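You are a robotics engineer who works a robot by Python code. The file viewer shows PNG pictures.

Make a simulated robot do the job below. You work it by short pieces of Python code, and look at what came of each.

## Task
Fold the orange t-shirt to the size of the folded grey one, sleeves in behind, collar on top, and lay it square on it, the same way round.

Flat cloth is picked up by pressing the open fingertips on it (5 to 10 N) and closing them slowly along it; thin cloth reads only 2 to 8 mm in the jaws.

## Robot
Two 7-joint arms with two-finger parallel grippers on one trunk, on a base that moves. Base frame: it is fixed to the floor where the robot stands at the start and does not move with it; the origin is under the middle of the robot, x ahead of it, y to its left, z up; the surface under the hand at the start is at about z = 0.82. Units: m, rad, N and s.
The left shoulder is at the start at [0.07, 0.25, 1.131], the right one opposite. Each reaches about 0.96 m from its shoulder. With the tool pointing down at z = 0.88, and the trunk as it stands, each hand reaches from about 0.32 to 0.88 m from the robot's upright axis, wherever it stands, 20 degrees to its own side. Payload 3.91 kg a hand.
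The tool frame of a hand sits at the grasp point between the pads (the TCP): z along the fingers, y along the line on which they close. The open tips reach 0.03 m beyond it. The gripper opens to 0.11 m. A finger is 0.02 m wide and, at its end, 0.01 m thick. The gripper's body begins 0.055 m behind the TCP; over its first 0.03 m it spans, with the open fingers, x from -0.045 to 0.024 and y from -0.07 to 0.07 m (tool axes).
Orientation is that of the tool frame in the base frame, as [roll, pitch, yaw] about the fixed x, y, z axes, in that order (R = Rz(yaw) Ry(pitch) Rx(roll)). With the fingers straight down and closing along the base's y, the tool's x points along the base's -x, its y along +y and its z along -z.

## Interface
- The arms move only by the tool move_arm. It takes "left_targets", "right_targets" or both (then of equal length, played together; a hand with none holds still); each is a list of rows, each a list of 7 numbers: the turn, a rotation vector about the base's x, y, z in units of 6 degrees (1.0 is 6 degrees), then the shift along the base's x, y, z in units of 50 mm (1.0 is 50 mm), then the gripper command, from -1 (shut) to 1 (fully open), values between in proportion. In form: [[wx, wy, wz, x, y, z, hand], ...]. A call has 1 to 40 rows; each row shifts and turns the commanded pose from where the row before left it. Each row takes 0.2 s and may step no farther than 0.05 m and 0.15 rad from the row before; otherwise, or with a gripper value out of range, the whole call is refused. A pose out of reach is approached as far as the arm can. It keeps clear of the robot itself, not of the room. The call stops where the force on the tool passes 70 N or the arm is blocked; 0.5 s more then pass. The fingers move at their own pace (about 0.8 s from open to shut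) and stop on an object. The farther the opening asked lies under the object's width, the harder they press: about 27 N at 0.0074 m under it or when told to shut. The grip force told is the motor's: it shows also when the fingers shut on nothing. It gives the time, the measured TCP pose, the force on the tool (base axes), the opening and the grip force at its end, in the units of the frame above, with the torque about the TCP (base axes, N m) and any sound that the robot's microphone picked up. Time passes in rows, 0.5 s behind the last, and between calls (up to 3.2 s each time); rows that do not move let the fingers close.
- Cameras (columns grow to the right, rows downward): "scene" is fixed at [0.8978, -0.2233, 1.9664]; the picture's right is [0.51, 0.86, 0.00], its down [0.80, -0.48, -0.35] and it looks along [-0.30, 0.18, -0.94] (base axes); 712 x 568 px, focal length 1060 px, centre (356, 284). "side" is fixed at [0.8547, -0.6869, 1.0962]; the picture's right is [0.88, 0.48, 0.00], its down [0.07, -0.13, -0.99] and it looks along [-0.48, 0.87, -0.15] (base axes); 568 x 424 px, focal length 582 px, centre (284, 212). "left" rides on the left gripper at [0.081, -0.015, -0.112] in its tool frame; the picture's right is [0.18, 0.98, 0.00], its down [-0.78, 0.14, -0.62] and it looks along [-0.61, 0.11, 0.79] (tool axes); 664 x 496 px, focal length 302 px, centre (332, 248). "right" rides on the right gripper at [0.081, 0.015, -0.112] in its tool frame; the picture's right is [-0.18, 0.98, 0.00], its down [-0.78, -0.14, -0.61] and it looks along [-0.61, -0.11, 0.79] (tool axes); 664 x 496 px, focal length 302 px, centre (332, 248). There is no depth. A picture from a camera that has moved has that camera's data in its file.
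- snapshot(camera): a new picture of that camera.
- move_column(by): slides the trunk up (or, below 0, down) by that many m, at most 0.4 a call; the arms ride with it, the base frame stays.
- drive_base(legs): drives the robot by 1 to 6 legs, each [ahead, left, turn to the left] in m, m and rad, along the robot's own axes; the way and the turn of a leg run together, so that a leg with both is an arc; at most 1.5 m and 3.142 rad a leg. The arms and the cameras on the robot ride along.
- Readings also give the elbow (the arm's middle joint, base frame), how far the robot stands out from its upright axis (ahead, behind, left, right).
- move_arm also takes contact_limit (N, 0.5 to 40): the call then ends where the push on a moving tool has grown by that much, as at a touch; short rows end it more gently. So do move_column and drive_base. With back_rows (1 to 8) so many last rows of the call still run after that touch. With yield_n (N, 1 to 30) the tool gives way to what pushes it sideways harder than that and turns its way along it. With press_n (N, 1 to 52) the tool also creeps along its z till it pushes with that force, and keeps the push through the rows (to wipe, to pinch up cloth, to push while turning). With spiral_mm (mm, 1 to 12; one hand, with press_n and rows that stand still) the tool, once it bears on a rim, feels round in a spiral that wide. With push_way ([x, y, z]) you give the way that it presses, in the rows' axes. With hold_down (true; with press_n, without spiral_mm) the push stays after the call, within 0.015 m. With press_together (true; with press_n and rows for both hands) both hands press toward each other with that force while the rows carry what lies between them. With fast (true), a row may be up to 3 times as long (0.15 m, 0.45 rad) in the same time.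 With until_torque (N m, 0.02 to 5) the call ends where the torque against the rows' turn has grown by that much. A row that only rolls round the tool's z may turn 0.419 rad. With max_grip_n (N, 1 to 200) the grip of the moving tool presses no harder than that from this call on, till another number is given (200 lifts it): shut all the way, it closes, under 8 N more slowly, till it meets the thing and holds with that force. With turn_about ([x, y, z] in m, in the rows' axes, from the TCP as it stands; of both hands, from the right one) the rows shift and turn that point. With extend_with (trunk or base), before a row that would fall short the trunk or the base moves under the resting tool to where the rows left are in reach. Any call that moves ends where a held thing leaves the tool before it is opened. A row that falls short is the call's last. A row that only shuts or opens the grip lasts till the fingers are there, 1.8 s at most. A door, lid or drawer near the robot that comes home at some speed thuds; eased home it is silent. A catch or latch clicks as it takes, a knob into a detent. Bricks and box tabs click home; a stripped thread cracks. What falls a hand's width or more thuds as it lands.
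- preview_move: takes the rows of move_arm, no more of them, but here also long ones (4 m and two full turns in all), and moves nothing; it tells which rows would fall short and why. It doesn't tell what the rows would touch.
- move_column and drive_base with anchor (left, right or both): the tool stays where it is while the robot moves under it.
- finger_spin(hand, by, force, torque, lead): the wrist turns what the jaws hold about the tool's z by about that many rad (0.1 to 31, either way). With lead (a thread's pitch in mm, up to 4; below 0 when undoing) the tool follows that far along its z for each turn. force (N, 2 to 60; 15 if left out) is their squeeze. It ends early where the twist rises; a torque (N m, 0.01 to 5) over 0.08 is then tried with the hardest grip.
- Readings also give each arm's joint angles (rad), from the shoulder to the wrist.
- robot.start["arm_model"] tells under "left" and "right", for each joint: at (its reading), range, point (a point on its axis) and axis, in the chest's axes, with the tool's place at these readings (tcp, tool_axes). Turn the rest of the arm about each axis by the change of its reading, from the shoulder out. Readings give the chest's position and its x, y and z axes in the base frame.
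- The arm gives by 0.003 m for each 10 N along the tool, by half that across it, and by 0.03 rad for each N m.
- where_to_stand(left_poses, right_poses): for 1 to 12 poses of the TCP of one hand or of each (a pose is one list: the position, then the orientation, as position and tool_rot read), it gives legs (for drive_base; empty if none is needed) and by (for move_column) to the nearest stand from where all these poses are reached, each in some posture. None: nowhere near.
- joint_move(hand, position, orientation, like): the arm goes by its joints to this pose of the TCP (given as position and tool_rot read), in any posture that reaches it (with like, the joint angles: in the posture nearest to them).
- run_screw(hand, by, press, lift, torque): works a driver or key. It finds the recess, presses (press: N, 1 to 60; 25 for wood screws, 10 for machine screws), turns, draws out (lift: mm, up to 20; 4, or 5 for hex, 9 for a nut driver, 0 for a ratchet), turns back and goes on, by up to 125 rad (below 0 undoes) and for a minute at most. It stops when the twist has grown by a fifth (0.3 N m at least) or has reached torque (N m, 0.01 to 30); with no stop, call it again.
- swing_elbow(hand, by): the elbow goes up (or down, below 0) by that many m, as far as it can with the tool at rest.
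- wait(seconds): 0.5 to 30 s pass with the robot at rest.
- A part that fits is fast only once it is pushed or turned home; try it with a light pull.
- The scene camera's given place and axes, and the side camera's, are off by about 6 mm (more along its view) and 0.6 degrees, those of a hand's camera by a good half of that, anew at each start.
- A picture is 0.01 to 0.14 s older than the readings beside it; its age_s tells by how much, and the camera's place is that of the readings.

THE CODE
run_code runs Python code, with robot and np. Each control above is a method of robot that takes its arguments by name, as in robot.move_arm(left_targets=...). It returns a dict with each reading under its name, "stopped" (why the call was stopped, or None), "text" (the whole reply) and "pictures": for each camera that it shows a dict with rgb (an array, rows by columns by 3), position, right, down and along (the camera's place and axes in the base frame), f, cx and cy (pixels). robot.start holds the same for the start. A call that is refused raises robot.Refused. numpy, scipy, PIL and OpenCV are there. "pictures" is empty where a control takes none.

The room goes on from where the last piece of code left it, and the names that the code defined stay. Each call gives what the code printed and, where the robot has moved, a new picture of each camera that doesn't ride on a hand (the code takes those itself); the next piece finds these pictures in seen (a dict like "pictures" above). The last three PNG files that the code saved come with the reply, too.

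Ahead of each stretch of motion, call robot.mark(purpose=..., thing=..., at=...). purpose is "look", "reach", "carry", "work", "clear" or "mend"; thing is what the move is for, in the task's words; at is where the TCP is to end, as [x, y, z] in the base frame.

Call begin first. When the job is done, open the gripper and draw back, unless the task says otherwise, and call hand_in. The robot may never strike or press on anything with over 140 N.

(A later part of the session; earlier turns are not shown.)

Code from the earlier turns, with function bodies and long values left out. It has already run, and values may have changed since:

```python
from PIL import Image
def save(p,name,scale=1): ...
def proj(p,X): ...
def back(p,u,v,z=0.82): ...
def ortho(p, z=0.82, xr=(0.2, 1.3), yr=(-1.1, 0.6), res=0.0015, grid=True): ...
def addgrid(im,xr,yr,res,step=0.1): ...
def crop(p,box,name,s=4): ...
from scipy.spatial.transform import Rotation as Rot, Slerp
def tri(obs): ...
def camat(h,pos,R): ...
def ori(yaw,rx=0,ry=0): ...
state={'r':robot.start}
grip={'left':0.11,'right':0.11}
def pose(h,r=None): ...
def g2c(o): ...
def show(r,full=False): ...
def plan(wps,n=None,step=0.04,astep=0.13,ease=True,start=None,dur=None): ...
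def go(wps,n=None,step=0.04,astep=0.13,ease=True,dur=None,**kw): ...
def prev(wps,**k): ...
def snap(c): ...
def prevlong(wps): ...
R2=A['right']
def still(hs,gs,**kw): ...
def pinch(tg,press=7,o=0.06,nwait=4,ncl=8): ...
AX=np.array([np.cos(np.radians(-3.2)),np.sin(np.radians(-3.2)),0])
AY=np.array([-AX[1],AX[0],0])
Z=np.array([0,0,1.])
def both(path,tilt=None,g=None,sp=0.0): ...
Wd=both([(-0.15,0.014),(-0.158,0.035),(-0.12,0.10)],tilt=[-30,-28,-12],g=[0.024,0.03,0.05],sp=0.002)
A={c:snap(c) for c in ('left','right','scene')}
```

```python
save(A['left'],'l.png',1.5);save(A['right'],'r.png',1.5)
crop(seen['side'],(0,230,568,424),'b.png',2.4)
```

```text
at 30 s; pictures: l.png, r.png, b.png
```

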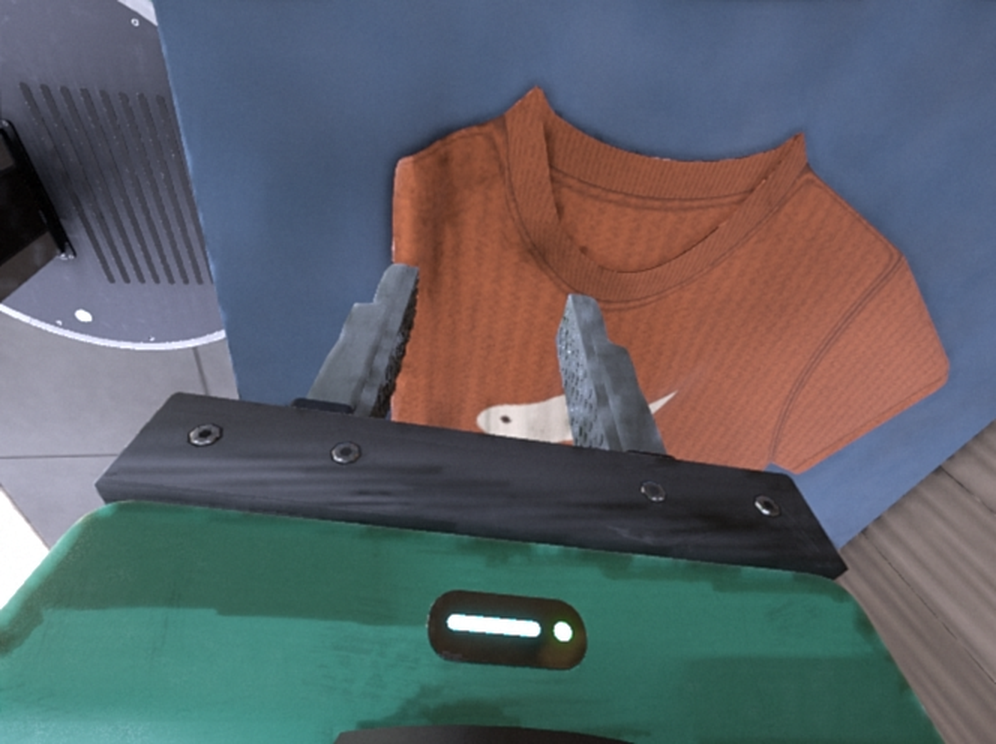

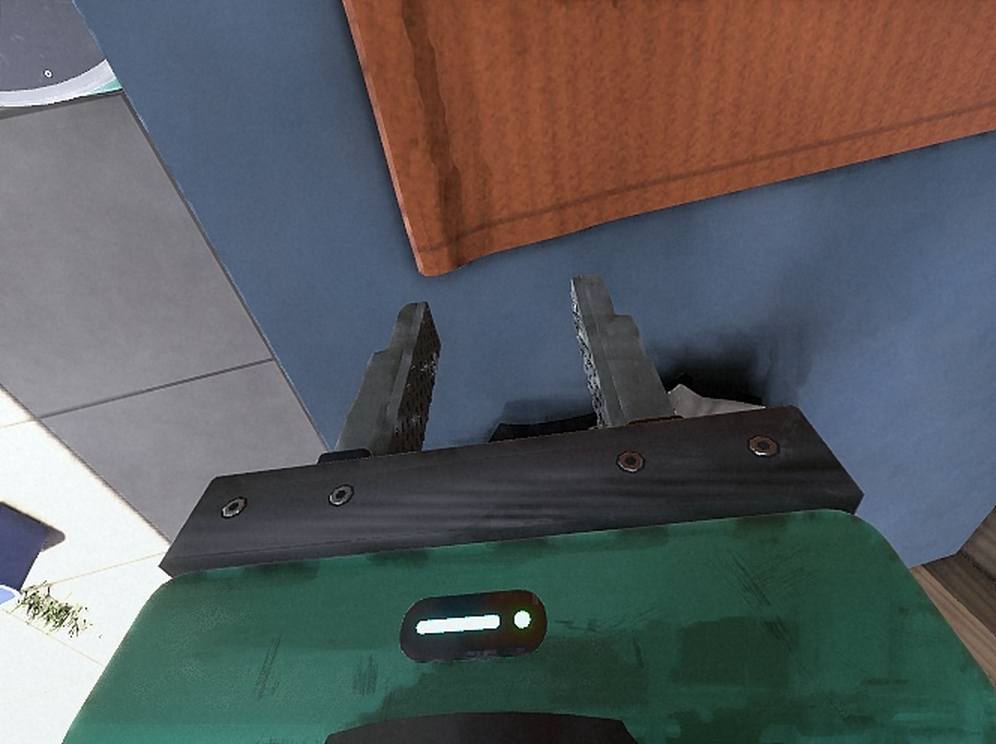

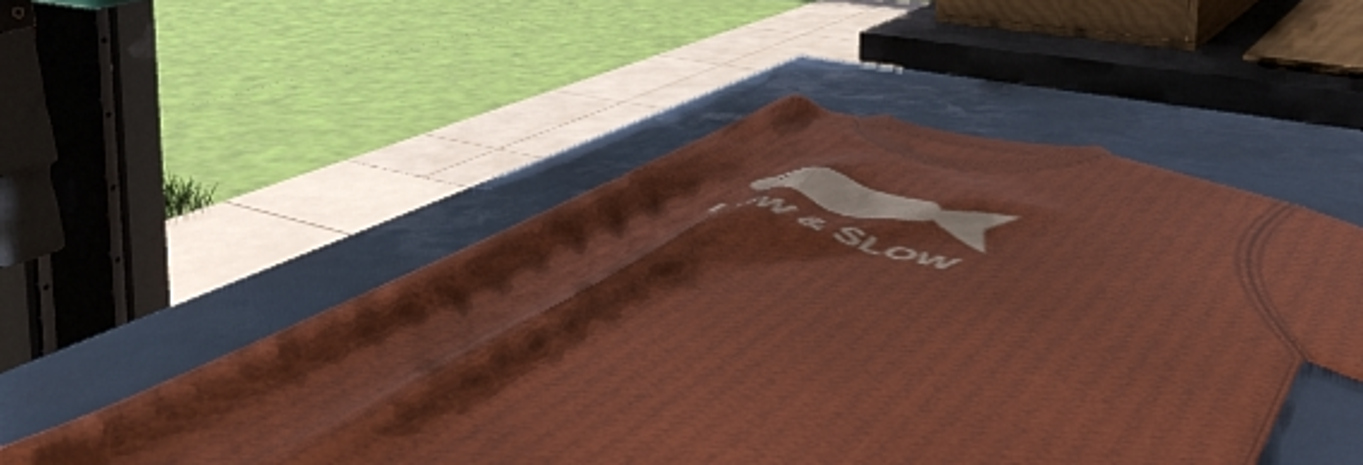

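```python
for k,(u,v,z) in {'fold':(396,165,.838),'coltN':(537,86,.828),'coltF':(803,132,.825),'colbF':(807,168,.825),'shF':(903,258,.825),'pitF':(768,465,.825),'slv':(948,370,.825)}.items(): print(k,back(A['left'],u/1.5,v/1.5,z))
for k,(u,v,z) in {'fold':(417,268,.835),'fold2':(343,0,.835),'hem':(800,176,.823),'hem2':(990,131,.823)}.items(): print(k,back(A['right'],u/1.5,v/1.5,z))
robot.mark(purpose='reach',thing='orange t-shirt, far fold line at shoulder and hem',at=[0.719,0.203,0.866])
go({'left':[((0.66,0.205,0.935),ori(-93),0.06),((0.719,0.203,0.868),ori(-93),0.06)],'right':[((0.625,-0.418,0.935),ori(-93),0.06),((0.685,-0.421,0.866),ori(-93),0.06)]})
A={c:snap(c) for c in ('left','right')}
save(A['left'],'l.png',1.5);save(A['right'],'r.png',1.5)
```

```text
fold [0.4347 0.2349 0.838 ]
coltN [0.4989 0.2712 0.828 ]
coltF [0.6566 0.2646 0.825 ]
colbF [0.6715 0.2466 0.825 ]
shF [0.7936 0.1932 0.825 ]
pitF [ 0.8159 -0.042   0.825 ]
slv [0.9496 0.0823 0.825 ]
fold [ 0.4038 -0.426   0.835 ]
fold2 [ 0.4133 -0.3153  0.835 ]
hem [ 0.6355 -0.4482  0.823 ]
hem2 [ 0.763  -0.4581  0.823 ]
stopped: None t 32.5
left [0.7193, 0.2029, 0.8678] [3.138 0.002 1.515] F [-0.1, 0.1, 0.3] open 0.06 gf 0.1 elbow [0.4241, 0.4331, 1.091]
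right [0.6854, -0.4216, 0.8661] [3.141 0.002 1.518] F [-0.4, -0.4, 0.0] open 0.0602 gf 0.1 elbow [0.3411, -0.544, 1.1439]
at 33 s; pictures: scene, side, l.png, r.png
```

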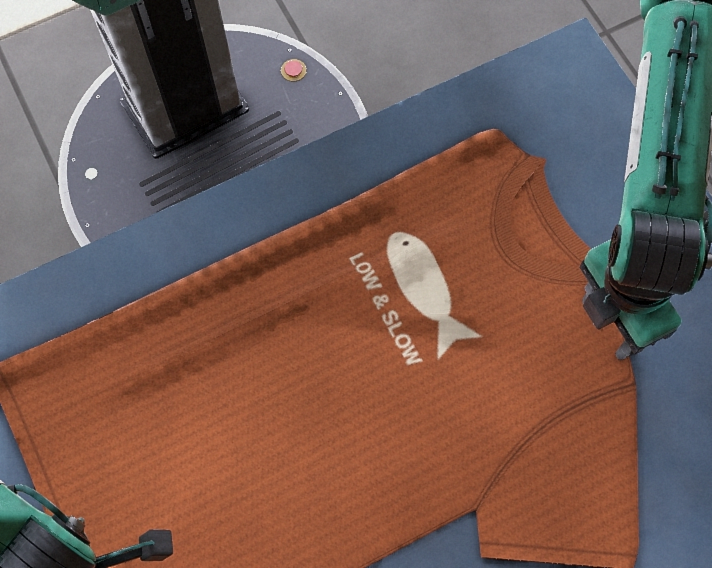

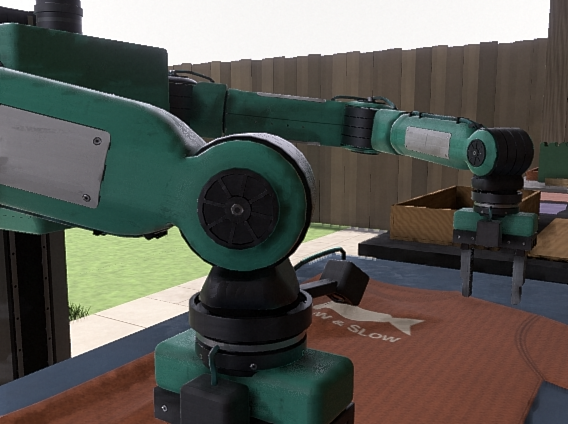

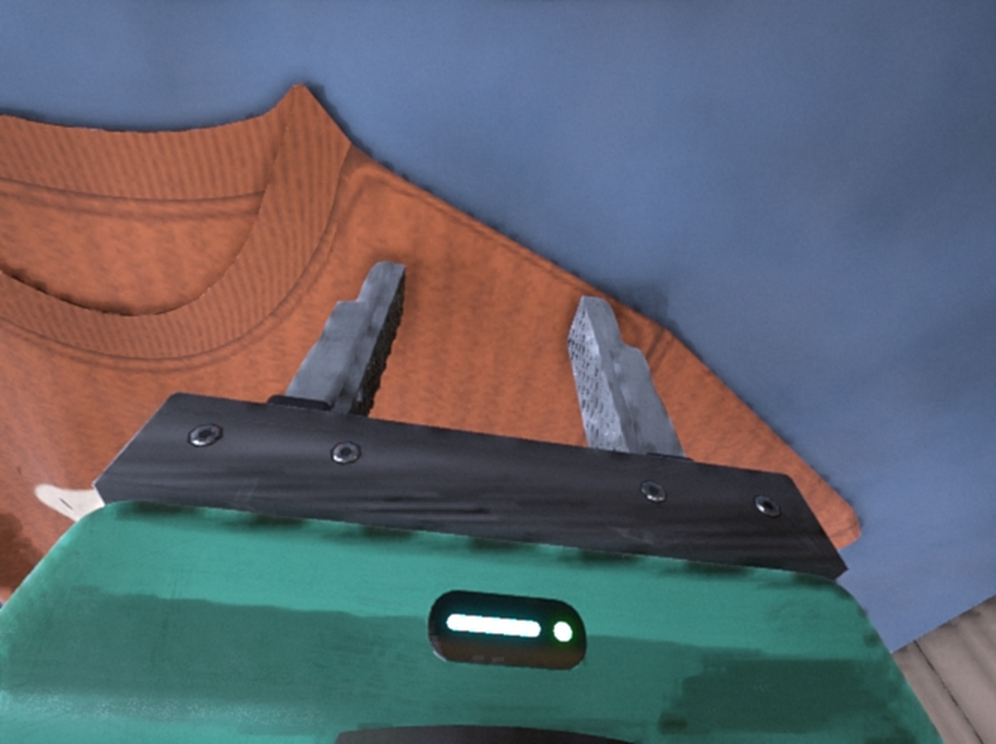

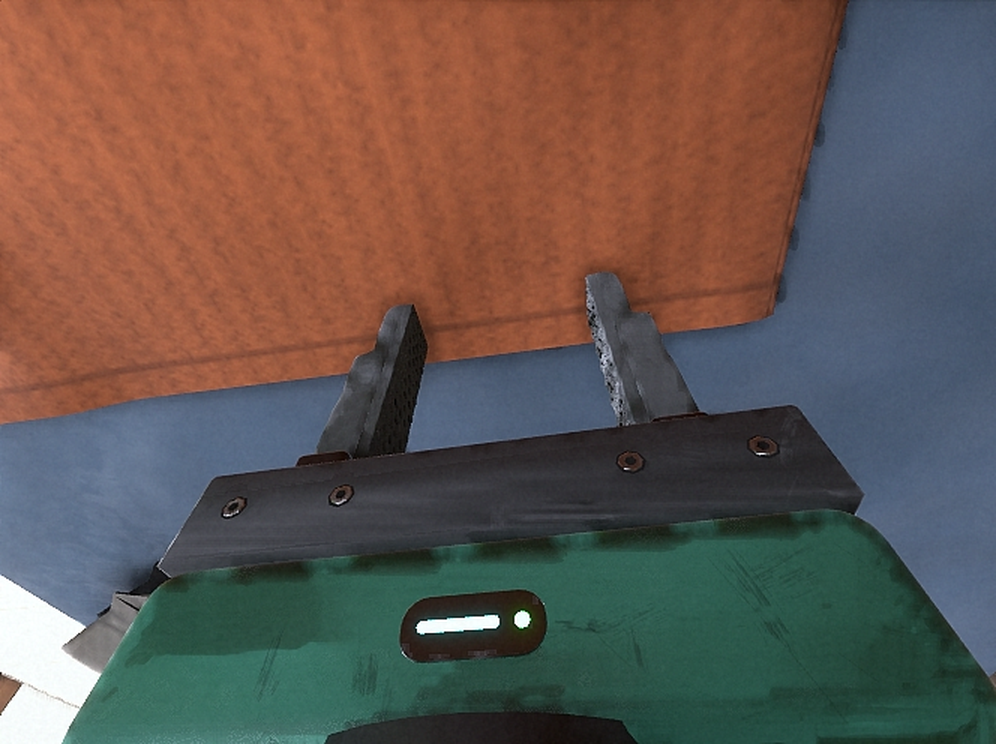

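```python
for k,(u,v,z) in {'coltF':(299,84,.825),'colbF':(352,144,.825),'shF':(666,328,.825)}.items(): print(k,back(A['left'],u/1.5,v/1.5,z))
for k,(u,v,z) in {'corner':(774,316,.823),'hem':(510,353,.823),'side':(847,0,.823)}.items(): print(k,back(A['right'],u/1.5,v/1.5,z))
go({'left':[((0.719,0.199,0.8585),ori(-93),0.06)],'right':[((0.686,-0.425,0.857),ori(-93),0.06)]},n=2,ease=False)
def pinch2(hs,o,shift,press=7,nwait=5,ncl=8):
    # shift: dict hand -> total TCP shift (m) spread with the closing
    gs=list(np.linspace(o,0.014,ncl+1)[1:])+[0.0]
    eff=np.array([o]+gs[:-1]+[0.005]); fr=-np.diff(eff)/(o-0.005)
    rows={}
    for h in hs:
        rr=[[0,0,0,0,0,0,g2c(o)]]*nwait
        rr+=[[0,0,0,*(np.array(shift[h])*f/0.05),g2c(g)] for g,f in zip(gs,fr)]+[[0,0,0,0,0,0,-1]]*3
        rows[h+'_targets']=[[float(x) for x in r] for r in rr]
    r=robot.move_arm(**rows,press_n=press);state['r']=r
    for h in hs: grip[h]=0.0
    show(r);return r
r=still(['left','right'],[0.06]*5,press_n=7)
```

```text
coltF [0.6522 0.2628 0.825 ]
colbF [0.6662 0.2486 0.825 ]
shF [0.7871 0.1949 0.825 ]
corner [ 0.7885 -0.4579  0.823 ]
hem [ 0.6826 -0.4514  0.823 ]
side [ 0.7941 -0.3596  0.823 ]
stopped: None t 33.4
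left [0.7187, 0.1989, 0.8587] [3.14  0.    1.524] F [0.3, 0.4, 0.2] open 0.06 gf 0.1 elbow [0.4251, 0.4301, 1.0859]
right [0.6856, -0.4245, 0.8564] [3.141 0.002 1.518] F [-0.1, -0.3, 0.4] open 0.0602 gf 0.0 elbow [0.3421, -0.5439, 1.14]
stopped: None t 34.5
left [0.7191, 0.1989, 0.8575] [3.138 0.002 1.524] F [-0.1, 0.3, 7.1] open 0.06 gf 0.0 elbow [0.4258, 0.4289, 1.0849]
right [0.6859, -0.4246, 0.855] [3.14  0.004 1.518] F [-1.0, -0.7, 7.7] open 0.0602 gf 0.0 elbow [0.343, -0.5432, 1.1379]
at 35 s; pictures: scene, side
```

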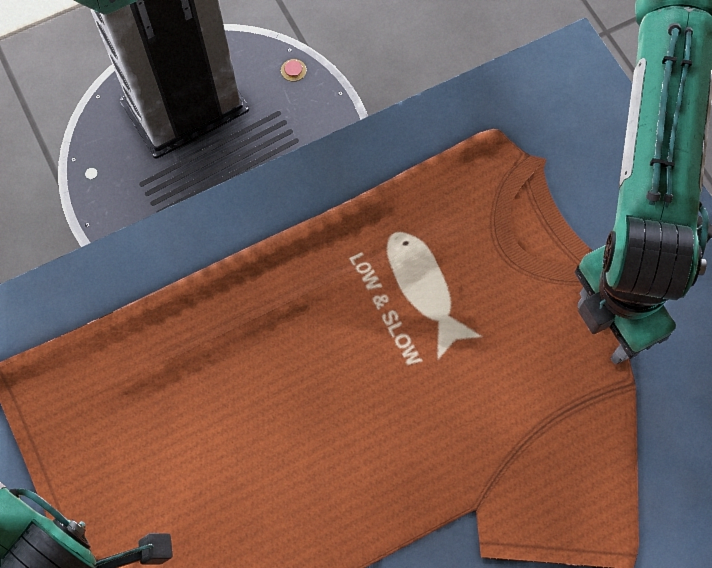

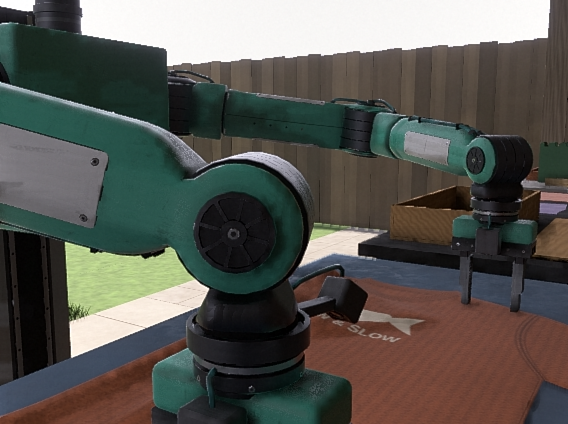

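```python
r=pinch2(['left','right'],0.06,{'left':-0.026*AX,'right':-0.026*AX},nwait=1,ncl=10)
A={c:snap(c) for c in ('left','right')}
save(A['left'],'l.png',1.5);save(A['right'],'r.png',1.5)
```

```text
stopped: None t 37.7
left [0.694, 0.2, 0.8575] [-3.14   0.     1.525] F [2.4, 0.1, 6.6] open 0.0055 gf 5.2 elbow [0.4159, 0.4469, 1.084]
right [0.6611, -0.4228, 0.8549] [3.14  0.004 1.517] F [1.8, 0.1, 7.2] open 0.005 gf 7.5 elbow [0.325, -0.5591, 1.14]
at 38 s; pictures: scene, side, l.png, r.png
```

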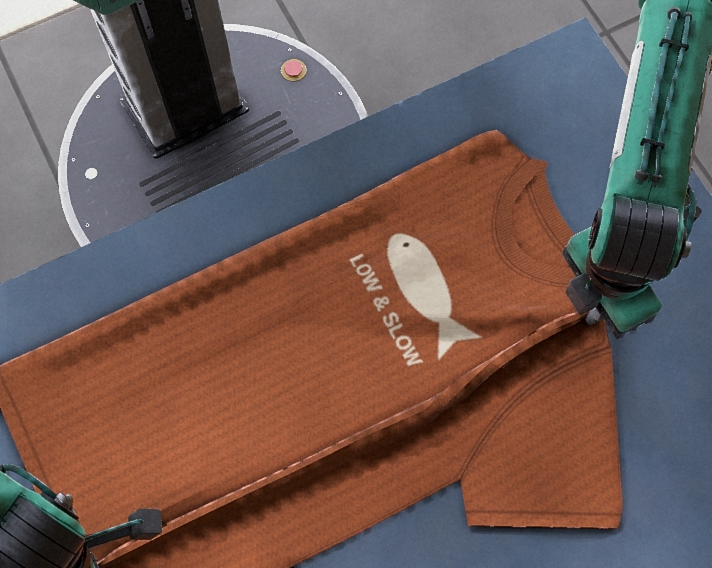

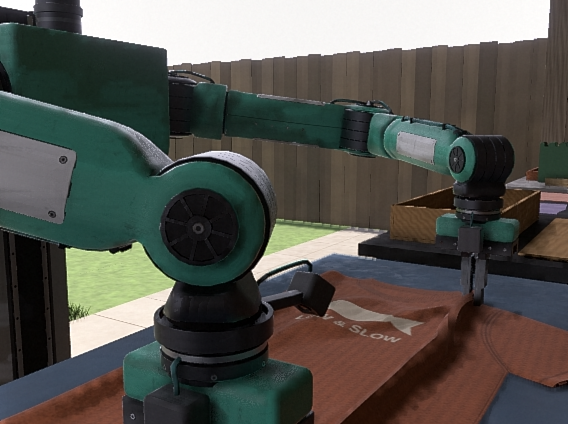

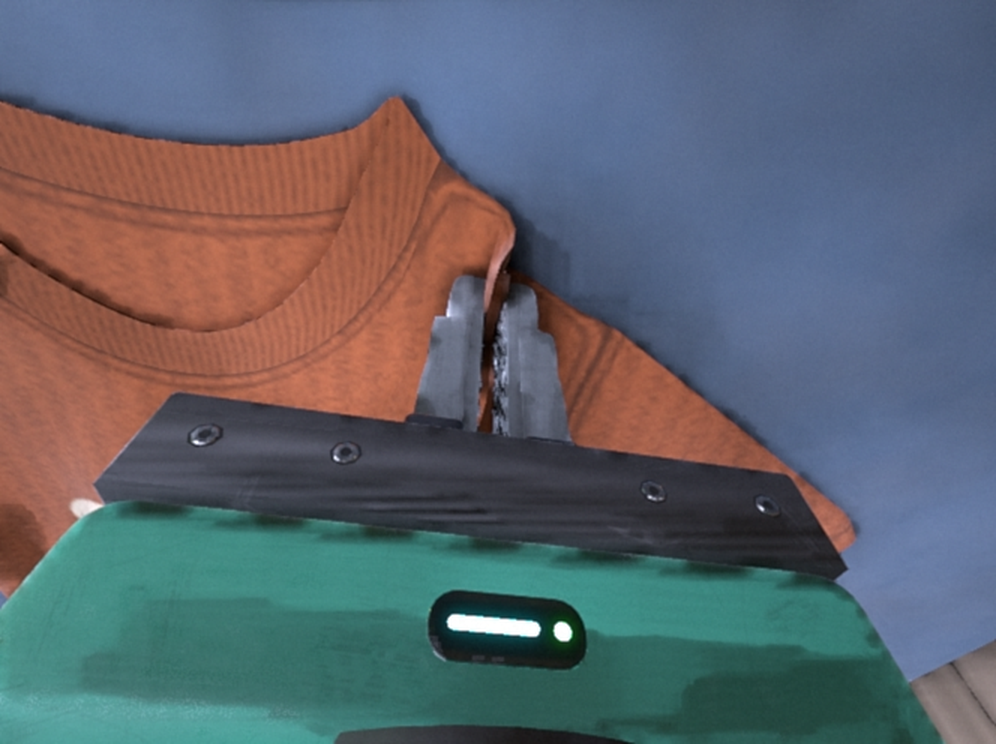

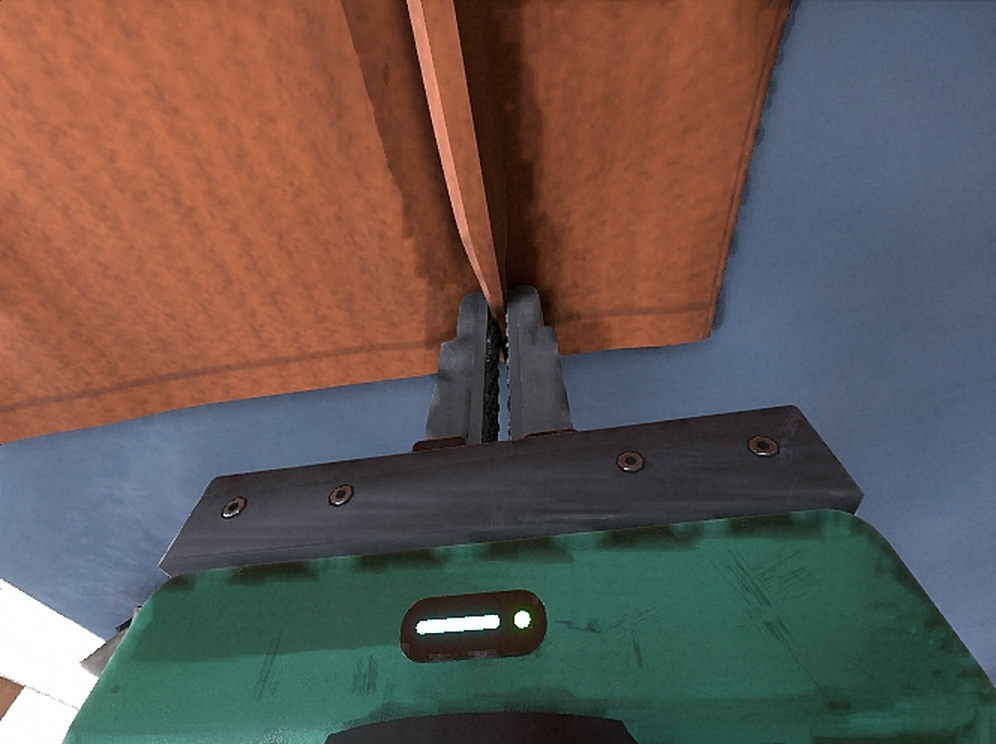

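```python
pL=np.array([0.693,0.2,0.8575]);pR=np.array([0.660,-0.4228,0.855])
def tips(path,tilts):
    return [(s-0.256+0.03*np.sin(np.radians(t)),h+0.03*(np.cos(np.radians(t))-1)) for (s,h),t in zip(path,tilts)]
up=[(0.238,0.045),(0.195,0.10),(0.14,0.16),(0.095,0.20),(0.06,0.225)]
dn=[(0.066,0.19),(0.155,0.09),(0.222,0.035),(0.258,0.012)];tl=[4,20,29,30]
Wall=both(tips(up,[0]*5)+tips(dn,tl)+[(0.034,0.014),(0.042,0.035)],tilt=[0]*5+tl+[30,28],sp=0.002)
prev(Wall,step=0.03)
robot.mark(purpose='work',thing='orange t-shirt: fold the far side and sleeve in behind',at=[0.497,0.213,1.08])
go(both(tips(up,[0]*5),sp=0.002),step=0.025)
A={c:snap(c) for c in ('left','right')}
save(A['left'],'l.png',1.5);save(A['right'],'r.png',1.5)
```

```text
24 rows: every row is in reach
stopped: None t 41.2
left [0.4969, 0.2133, 1.0786] [3.139 0.    1.513] F [-0.1, -0.8, -0.9] open 0.0055 gf 4.6 elbow [0.3418, 0.54, 1.18]
right [0.4631, -0.4146, 1.0761] [-3.138 -0.002  1.519] F [-0.2, 0.7, -0.1] open 0.0047 gf 6.9 elbow [0.174, -0.634, 1.1809]
at 42 s; pictures: scene, side, l.png, r.png
```

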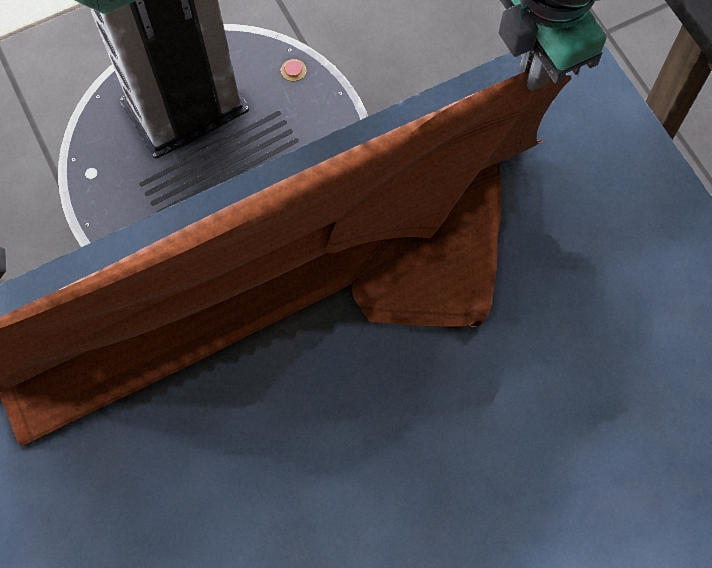

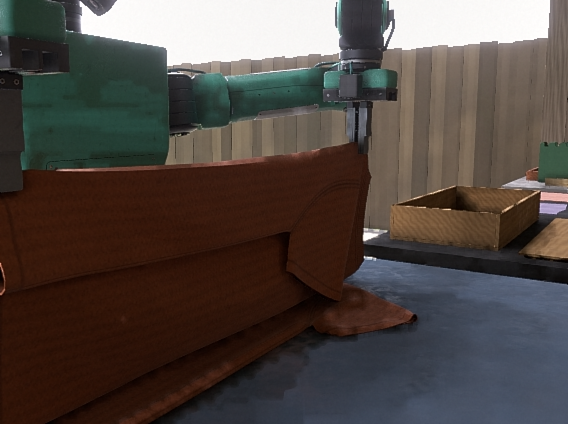

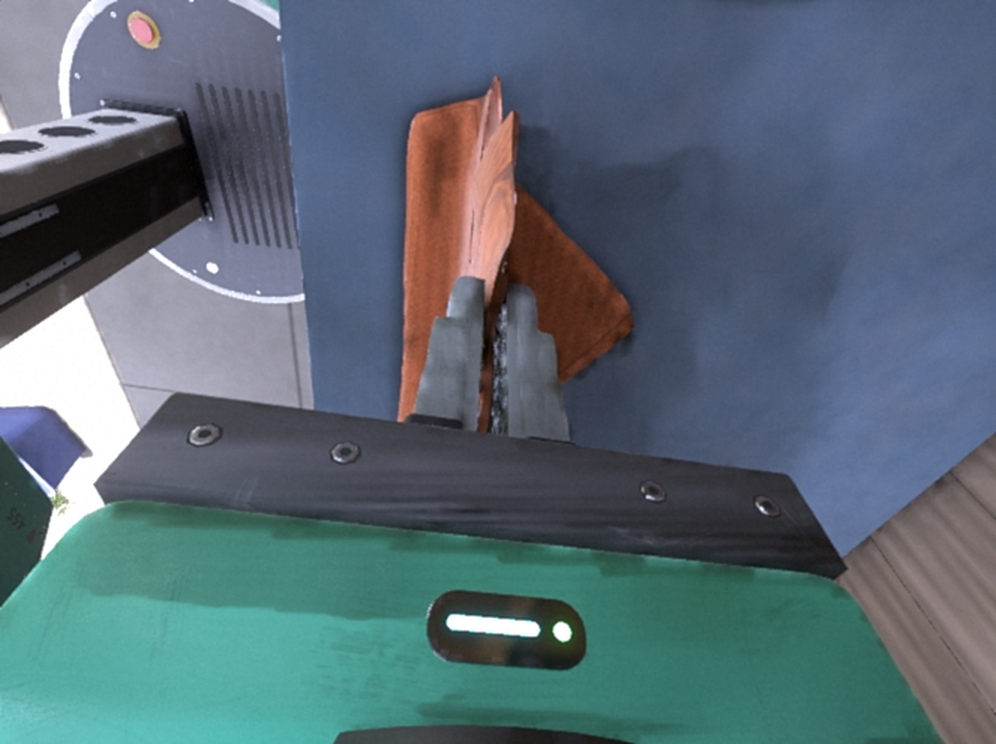

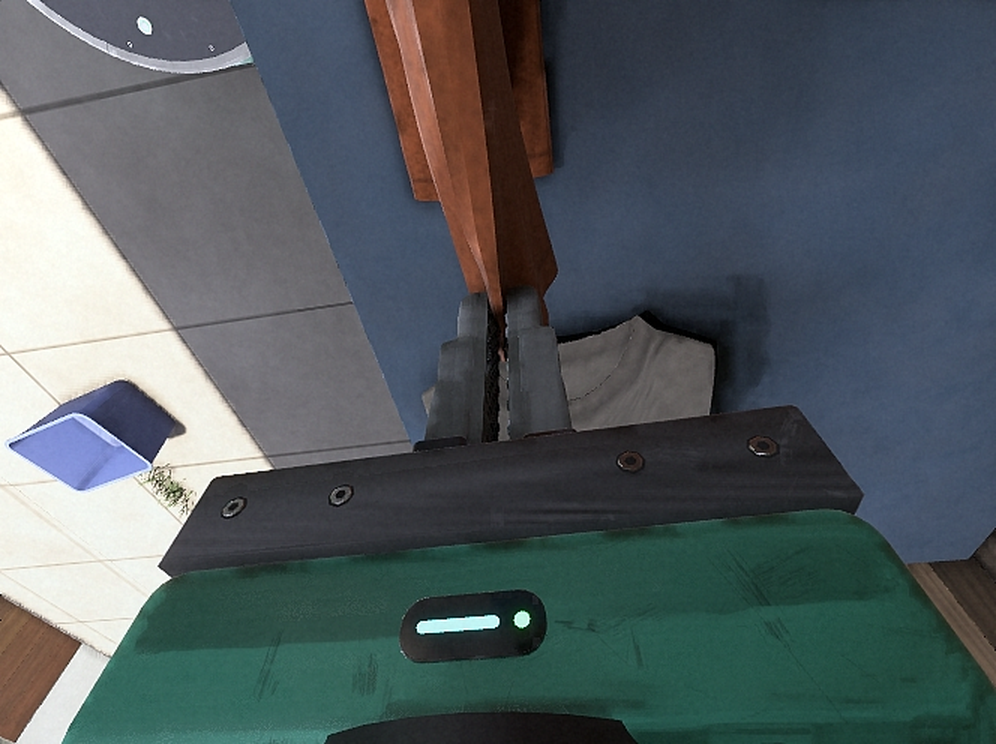

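```python
robot.mark(purpose='work',thing='orange t-shirt: fold the far side and sleeve in behind',at=[0.71,0.2,0.865])
go(both(tips(dn,tl),tilt=tl,sp=0.002),step=0.02)
A={c:snap(c) for c in ('left','right')}
save(A['left'],'l.png',1.5);save(A['right'],'r.png',1.5)
```

```text
stopped: None t 46.3
left [0.7101, 0.2011, 0.8654] [-2.618 -0.002  1.522] F [-0.1, -0.5, -0.2] open 0.0055 gf 4.3 elbow [0.459, 0.3329, 1.088]
right [0.677, -0.426, 0.864] [-2.618 -0.002  1.519] F [-0.6, 0.9, 0.7] open 0.0047 gf 7.4 elbow [0.408, -0.4639, 1.121]
at 47 s; pictures: scene, side, l.png, r.png
```

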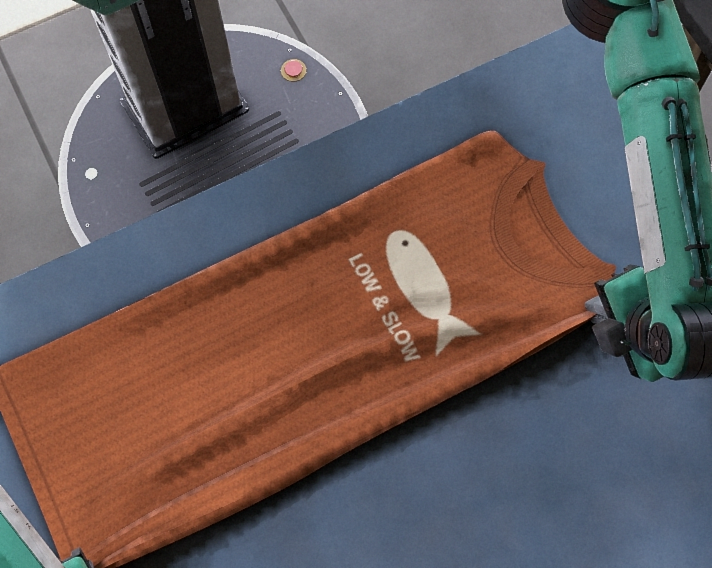

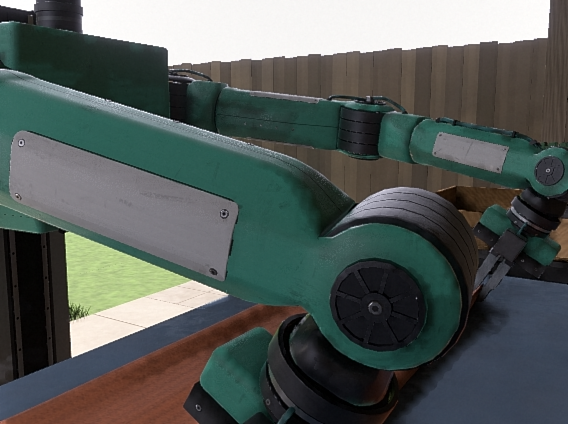

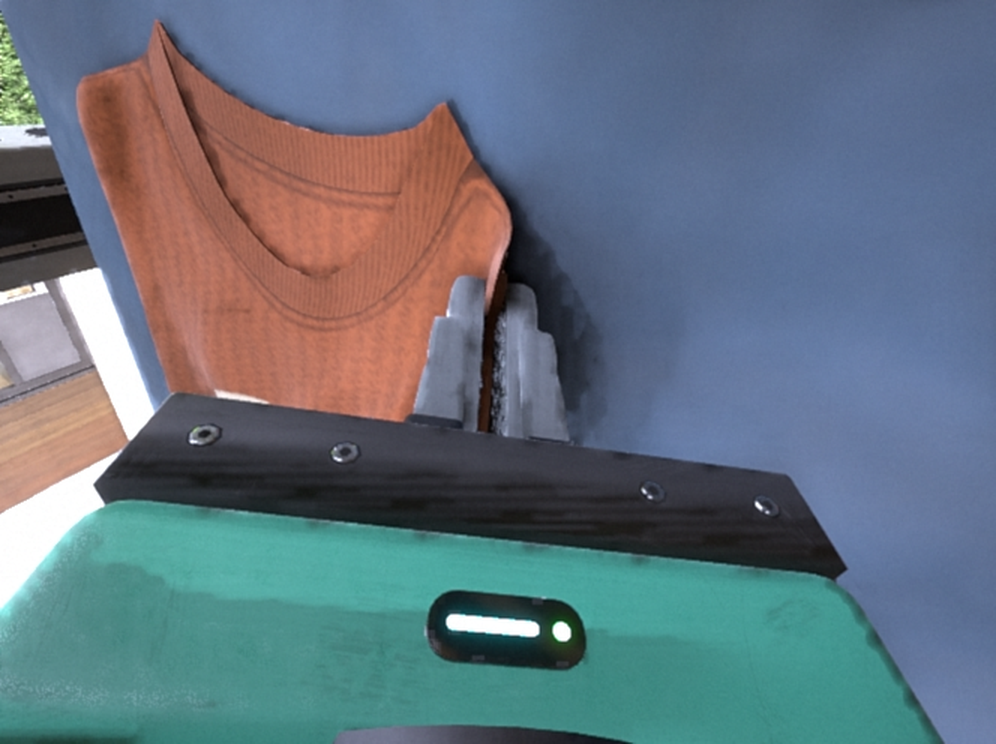

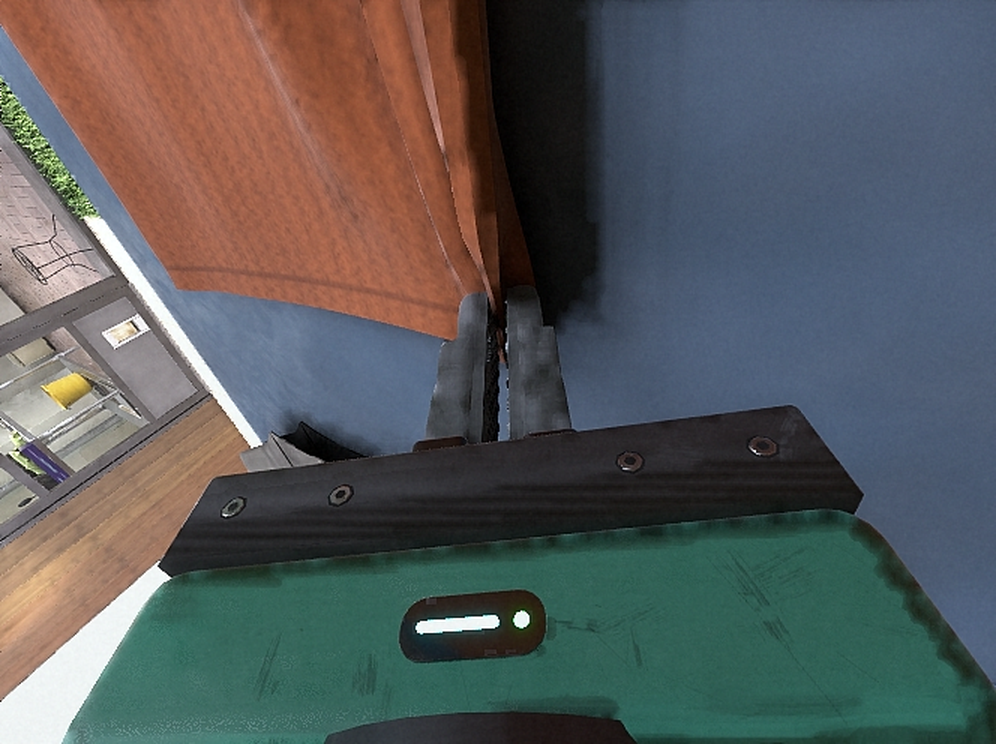

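```python
robot.mark(purpose='clear',thing='orange t-shirt, far fold',at=[0.70,0.19,0.96])
still(['left','right'],[0.02,0.02])
Wd=both([(0.032,0.015),(0.04,0.036),(0.005,0.105)],tilt=[30,28,12],g=[0.024,0.03,0.05],sp=0.002)
go(Wd,dur=[2,1.5,3],n=8)
A={c:snap(c) for c in ('left','right','scene')}
Image.fromarray(ortho(A['scene'],z=0.835,xr=(0.3,0.85),yr=(-0.55,0.35),res=0.0008)).save('so.png')
save(A['left'],'l.png',1.5);save(A['right'],'r.png',1.5)
```

```text
stopped: None t 47.3
left [0.7103, 0.2012, 0.8655] [-2.618 -0.004  1.522] F [0.1, 0.4, -0.2] open 0.0205 gf 0.1 elbow [0.459, 0.3329, 1.088]
right [0.677, -0.426, 0.8637] [-2.618 -0.004  1.519] F [-0.4, 0.4, 0.5] open 0.0198 gf 0.2 elbow [0.408, -0.4649, 1.121]
stopped: None t 49.7
left [0.6974, 0.201, 0.9625] [-2.929 -0.003  1.513] F [-0.2, -0.2, -0.1] open 0.0505 gf 0.0 elbow [0.4331, 0.4178, 1.1501]
right [0.6654, -0.4254, 0.9597] [-2.927  0.     1.522] F [-0.3, 0.2, 0.3] open 0.0508 gf 0.0 elbow [0.3471, -0.5349, 1.1809]
at 50 s; pictures: scene, side, so.png, l.png, r.png
```

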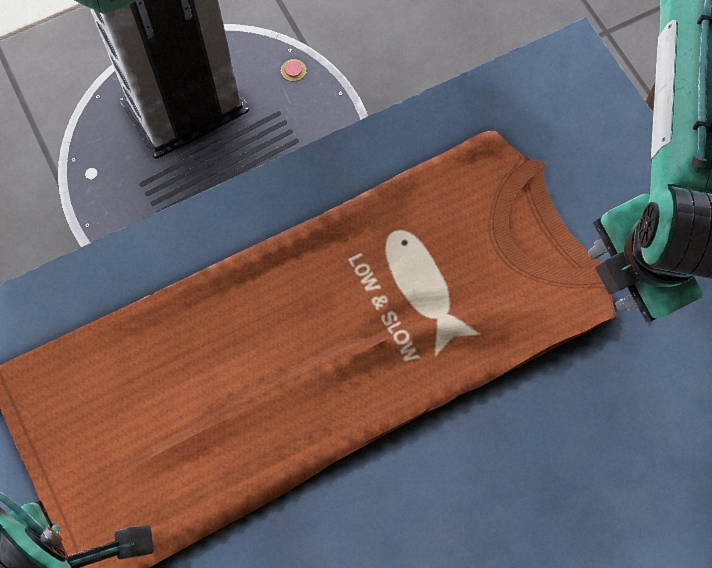

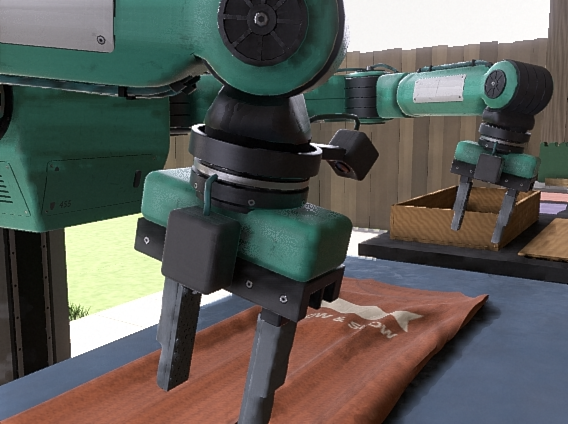

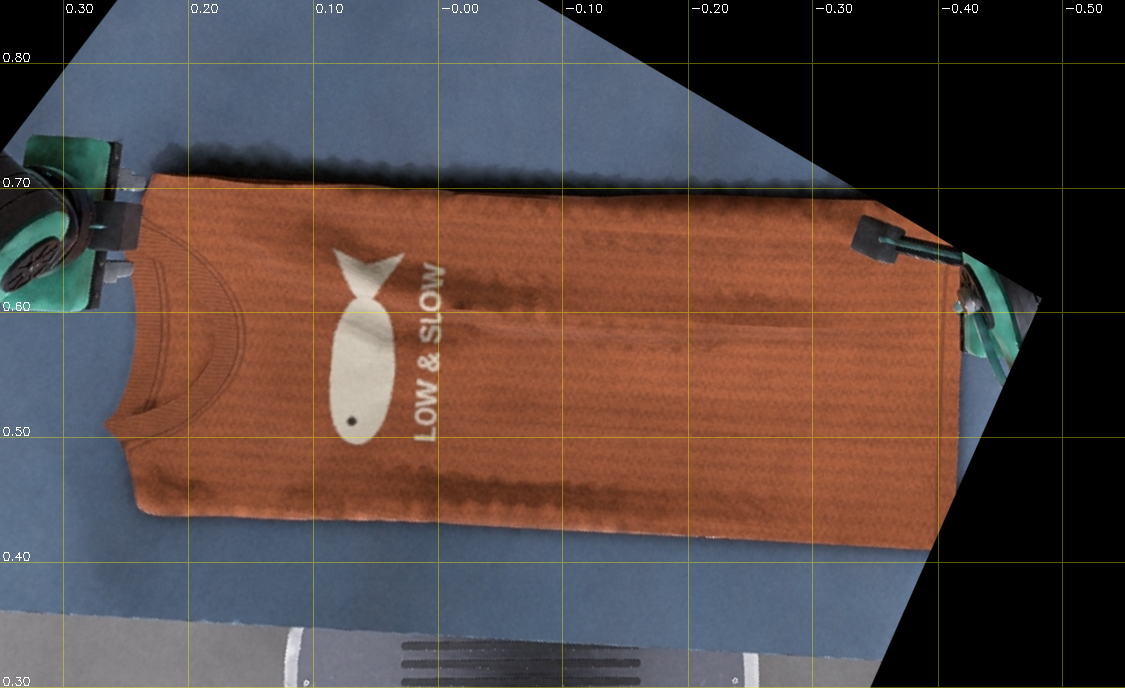

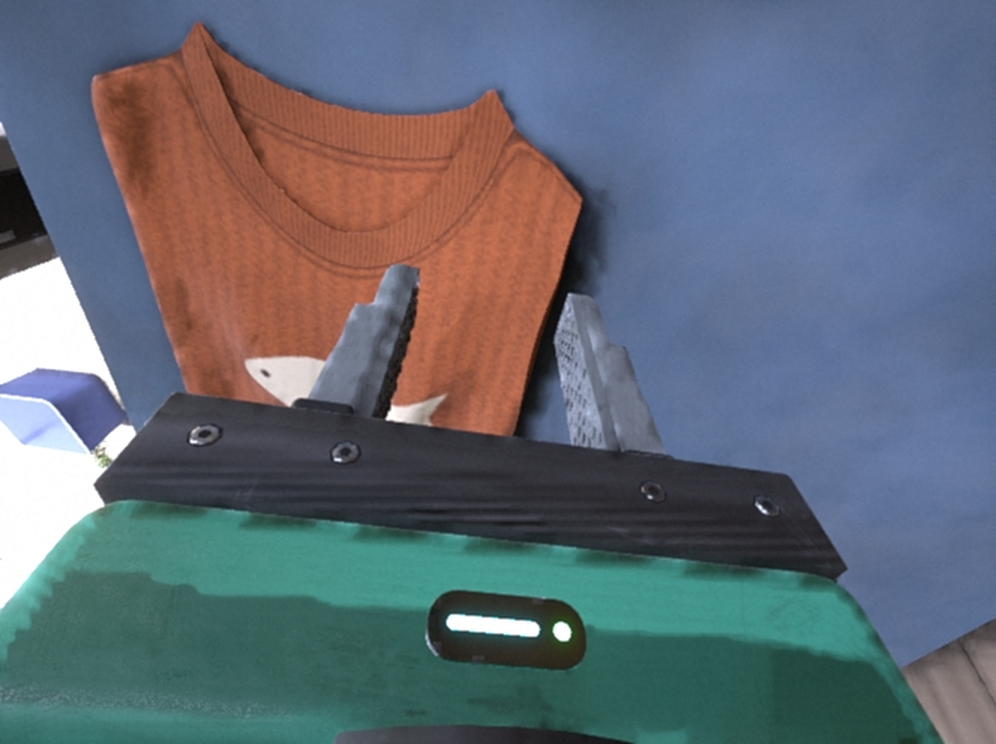

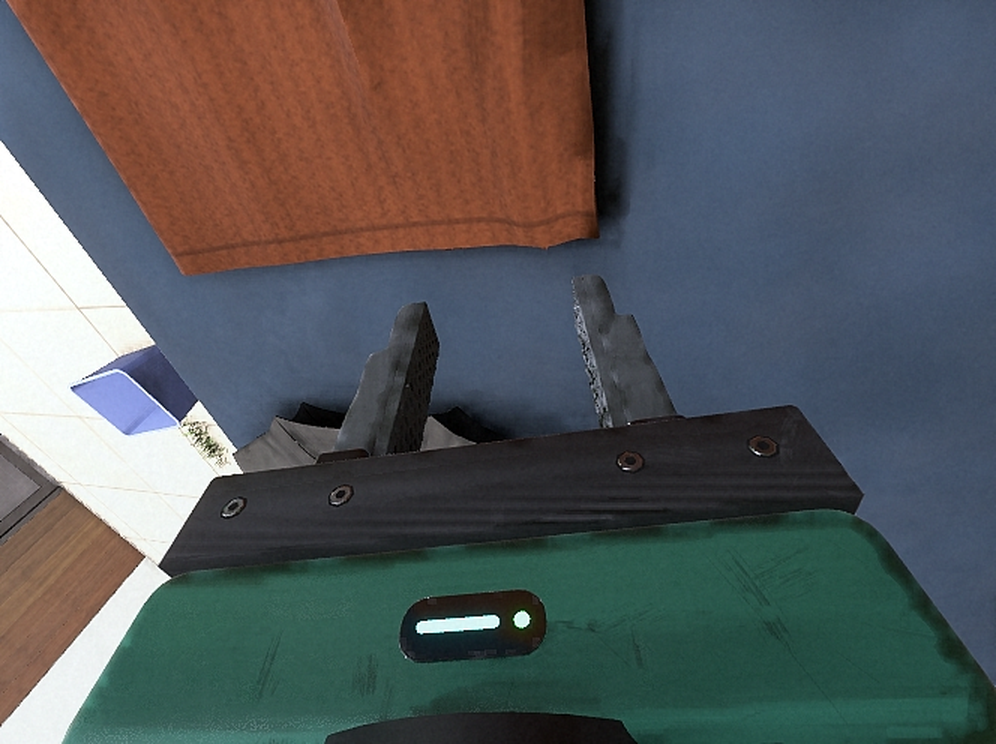

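```python
print('bin',back(R2,100/1.5,265/1.5,0.0),back(R2,10/1.5,215/1.5,0.0), 'grass',back(R2,120/1.5,325/1.5,0.0))
print('green corner',[back(R2,445/1.5,420/1.5,z) for z in (0.8,0.5,0.3)])
for k,(u,v,z) in {'foldN':(94,78,.836),'coltN':(198,21,.83),'coltF':(494,90,.832),'foldF':(582,202,.836),'edgeF':(514,436,.84),'edgeN':(187,392,.836)}.items(): print(k,back(A['left'],u/1.5,v/1.5,z))
for k,(u,v,z) in {'N':(185,275,.83),'F':(598,238,.835),'N2':(5,0,.832),'F2':(585,0,.838),'hem':(400,254,.825)}.items(): print(k,back(A['right'],u/1.5,v/1.5,z))
def tiltx(t,yaw=-3): 
    return ori(yaw)  if t==0 else Rot.from_rotvec(np.array([np.cos(np.radians(yaw)),np.sin(np.radians(yaw)),0])*np.radians(t))*ori(yaw)
far=[((0.66,-0.114,0.93),tiltx(0)),((0.66,-0.114,0.86),None),((0.668,0.03,1.08),None),((0.677,0.18,1.24),None),((0.672,0.02,1.05),tiltx(18)),((0.668,-0.19,0.89),tiltx(30)),((0.668,-0.22,0.93),tiltx(28))]
near=[((p[0]-0.2,p[1]+0.011,p[2]),R) for p,R in far]
print('left far');prevlong({'left':far,'right':near})
print('right far');r=prevlong({'left':near,'right':far})
```

```text
bin [-0.9559 -1.2357  0.    ] [-0.9902 -0.994   0.    ] grass [-1.2053 -1.5331  0.    ]
green corner [array([ 0.2609, -1.182 ,  0.8   ]), array([ 0.039 , -1.8929,  0.5   ]), array([-0.1089, -2.3669,  0.3   ])]
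foldN [0.4399 0.2343 0.836 ]
coltN [0.5068 0.2669 0.83  ]
coltF [0.6588 0.2588 0.832 ]
foldF [0.7104 0.2176 0.836 ]
edgeF [0.7002 0.0509 0.84  ]
edgeN [0.4226 0.0076 0.836 ]
N [ 0.4009 -0.4329  0.83  ]
F [ 0.687  -0.4442  0.835 ]
N2 [ 0.412 -0.281  0.832]
F2 [ 0.6915 -0.3467  0.838 ]
hem [ 0.5672 -0.4417  0.825 ]
left far
left hand would fall short: row 6, 7 (row 6: joint 2 at its end (1 is at the shoulder); short by 0.075 m and 0.052 rad; no clear posture reaches the last pose from here; it does with the base 0.071 m ahead and -0.071 to the left; it does with the tool turned by [-0.384, -0.314, -0.175] rad about the base axes; with extend_with the robot looks for a place from which the rows are in reach)
right far
right hand would fall short: row 4 (row 4: joint 2 at its end (1 is at the shoulder); short by 0.054 m and 0.0 rad; another posture of the arm reaches the last pose; with extend_with the robot looks for a place from which the rows are in reach)
at 50 s; pictures: scene, side
```

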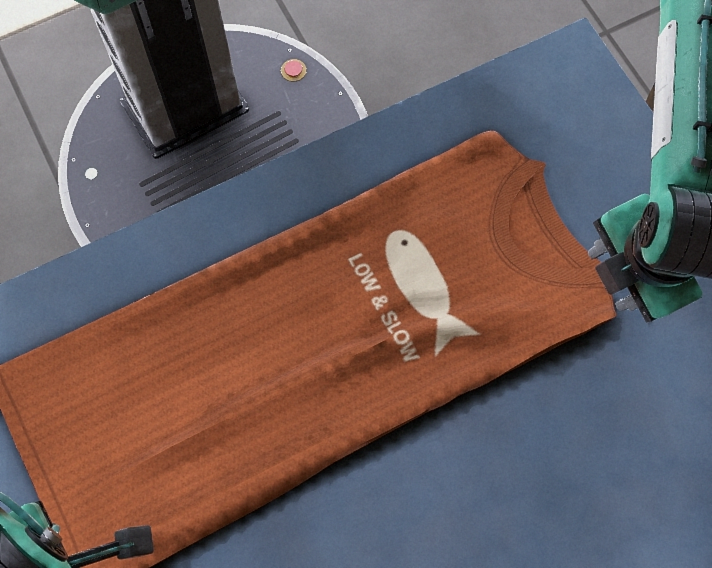

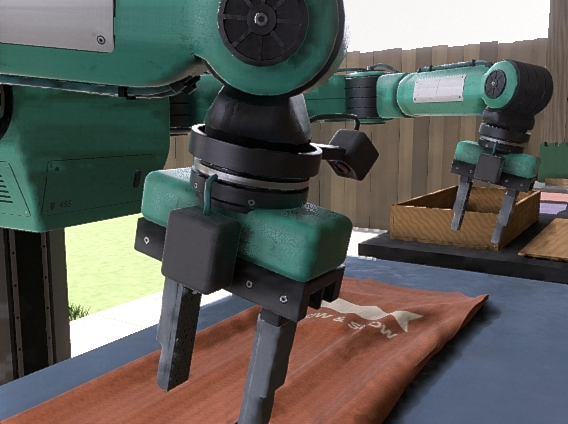

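```python
def test(ytop,farhand,dx=0.0):
    far=[((0.66,-0.114,0.93),tiltx(0)),((0.66,-0.114,0.86),None),((0.668,0.0,1.08),None),((0.675,ytop,1.24),None),((0.672+dx,ytop-0.18,1.05),tiltx(18)),((0.668+dx,ytop-0.38,0.89),tiltx(30)),((0.668+dx,ytop-0.41,0.93),tiltx(28))]
    near=[((p[0]-0.2,p[1]+0.011,p[2]),R) for p,R in far]
    print('---',ytop,farhand,dx); prevlong({'left':far,'right':near} if farhand=='left' else {'left':near,'right':far})
for a in [(0.10,'right'),(0.07,'right'),(0.04,'right'),(0.26,'left'),(0.30,'left'),(0.24,'left',-0.06)]: test(*a)
```

```text
--- 0.1 right 0.0
left hand would fall short: row 6, 7 (row 6: joint 2, 6 at its end (1 is at the shoulder); short by 0.072 m and 0.052 rad; no clear posture reaches the last pose from here; it does with the base 0.0 m ahead and -0.1 to the left; it does with the tool turned by [-0.524, 0.035, 0.0] rad about the base axes; with extend_with the robot looks for a place from which the rows are in reach)
--- 0.07 right 0.0
left hand would fall short: row 6, 7 (row 6: joint 2, 6 at its end (1 is at the shoulder); short by 0.104 m and 0.087 rad; no clear posture reaches the last pose from here; it does with the base 0.0 m ahead and -0.2 to the left; with extend_with the robot looks for a place from which the rows are in reach)
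--- 0.04 right 0.0
left hand would fall short: row 6, 7 (row 6: joint 2, 6 at its end (1 is at the shoulder); short by 0.137 m and 0.105 rad; no clear posture reaches the last pose from here; it does with the base 0.0 m ahead and -0.2 to the left; with extend_with the robot looks for a place from which the rows are in reach)
--- 0.26 left 0.0
left hand would fall short: row 7 (row 7: joint 2 at its end (1 is at the shoulder); short by 0.05 m and 0.035 rad; no clear posture reaches the last pose from here; it does with the base 0.1 m ahead and 0.0 to the left; it does with the tool turned by [-0.524, 0.035, 0.0] rad about the base axes; with extend_with the robot looks for a place from which the rows are in reach)
right hand would fall short: row 4 (row 4: the arm would meet the robot's body; short by 0.02 m and 0.0 rad; another posture of the arm reaches the last pose; with extend_with the robot looks for a place from which the rows are in reach)
--- 0.3 left 0.0
right hand would fall short: row 4, 5 (row 4: the arm would meet the robot's body; short by 0.059 m and 0.0 rad; another posture of the arm reaches the last pose; with extend_with the robot looks for a place from which the rows are in reach)
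--- 0.24 left -0.06
left hand would fall short: row 7 (row 7: joint 2, 6 at its end (1 is at the shoulder); short by 0.005 m and 0.0 rad; no clear posture reaches the last pose from here; it does with the base 0.1 m ahead and 0.0 to the left; it does with the tool turned by [-0.262, 0.017, 0.0] rad about the base axes; with extend_with the robot looks for a place from which the rows are in reach)
at 50 s; pictures: scene, side
```

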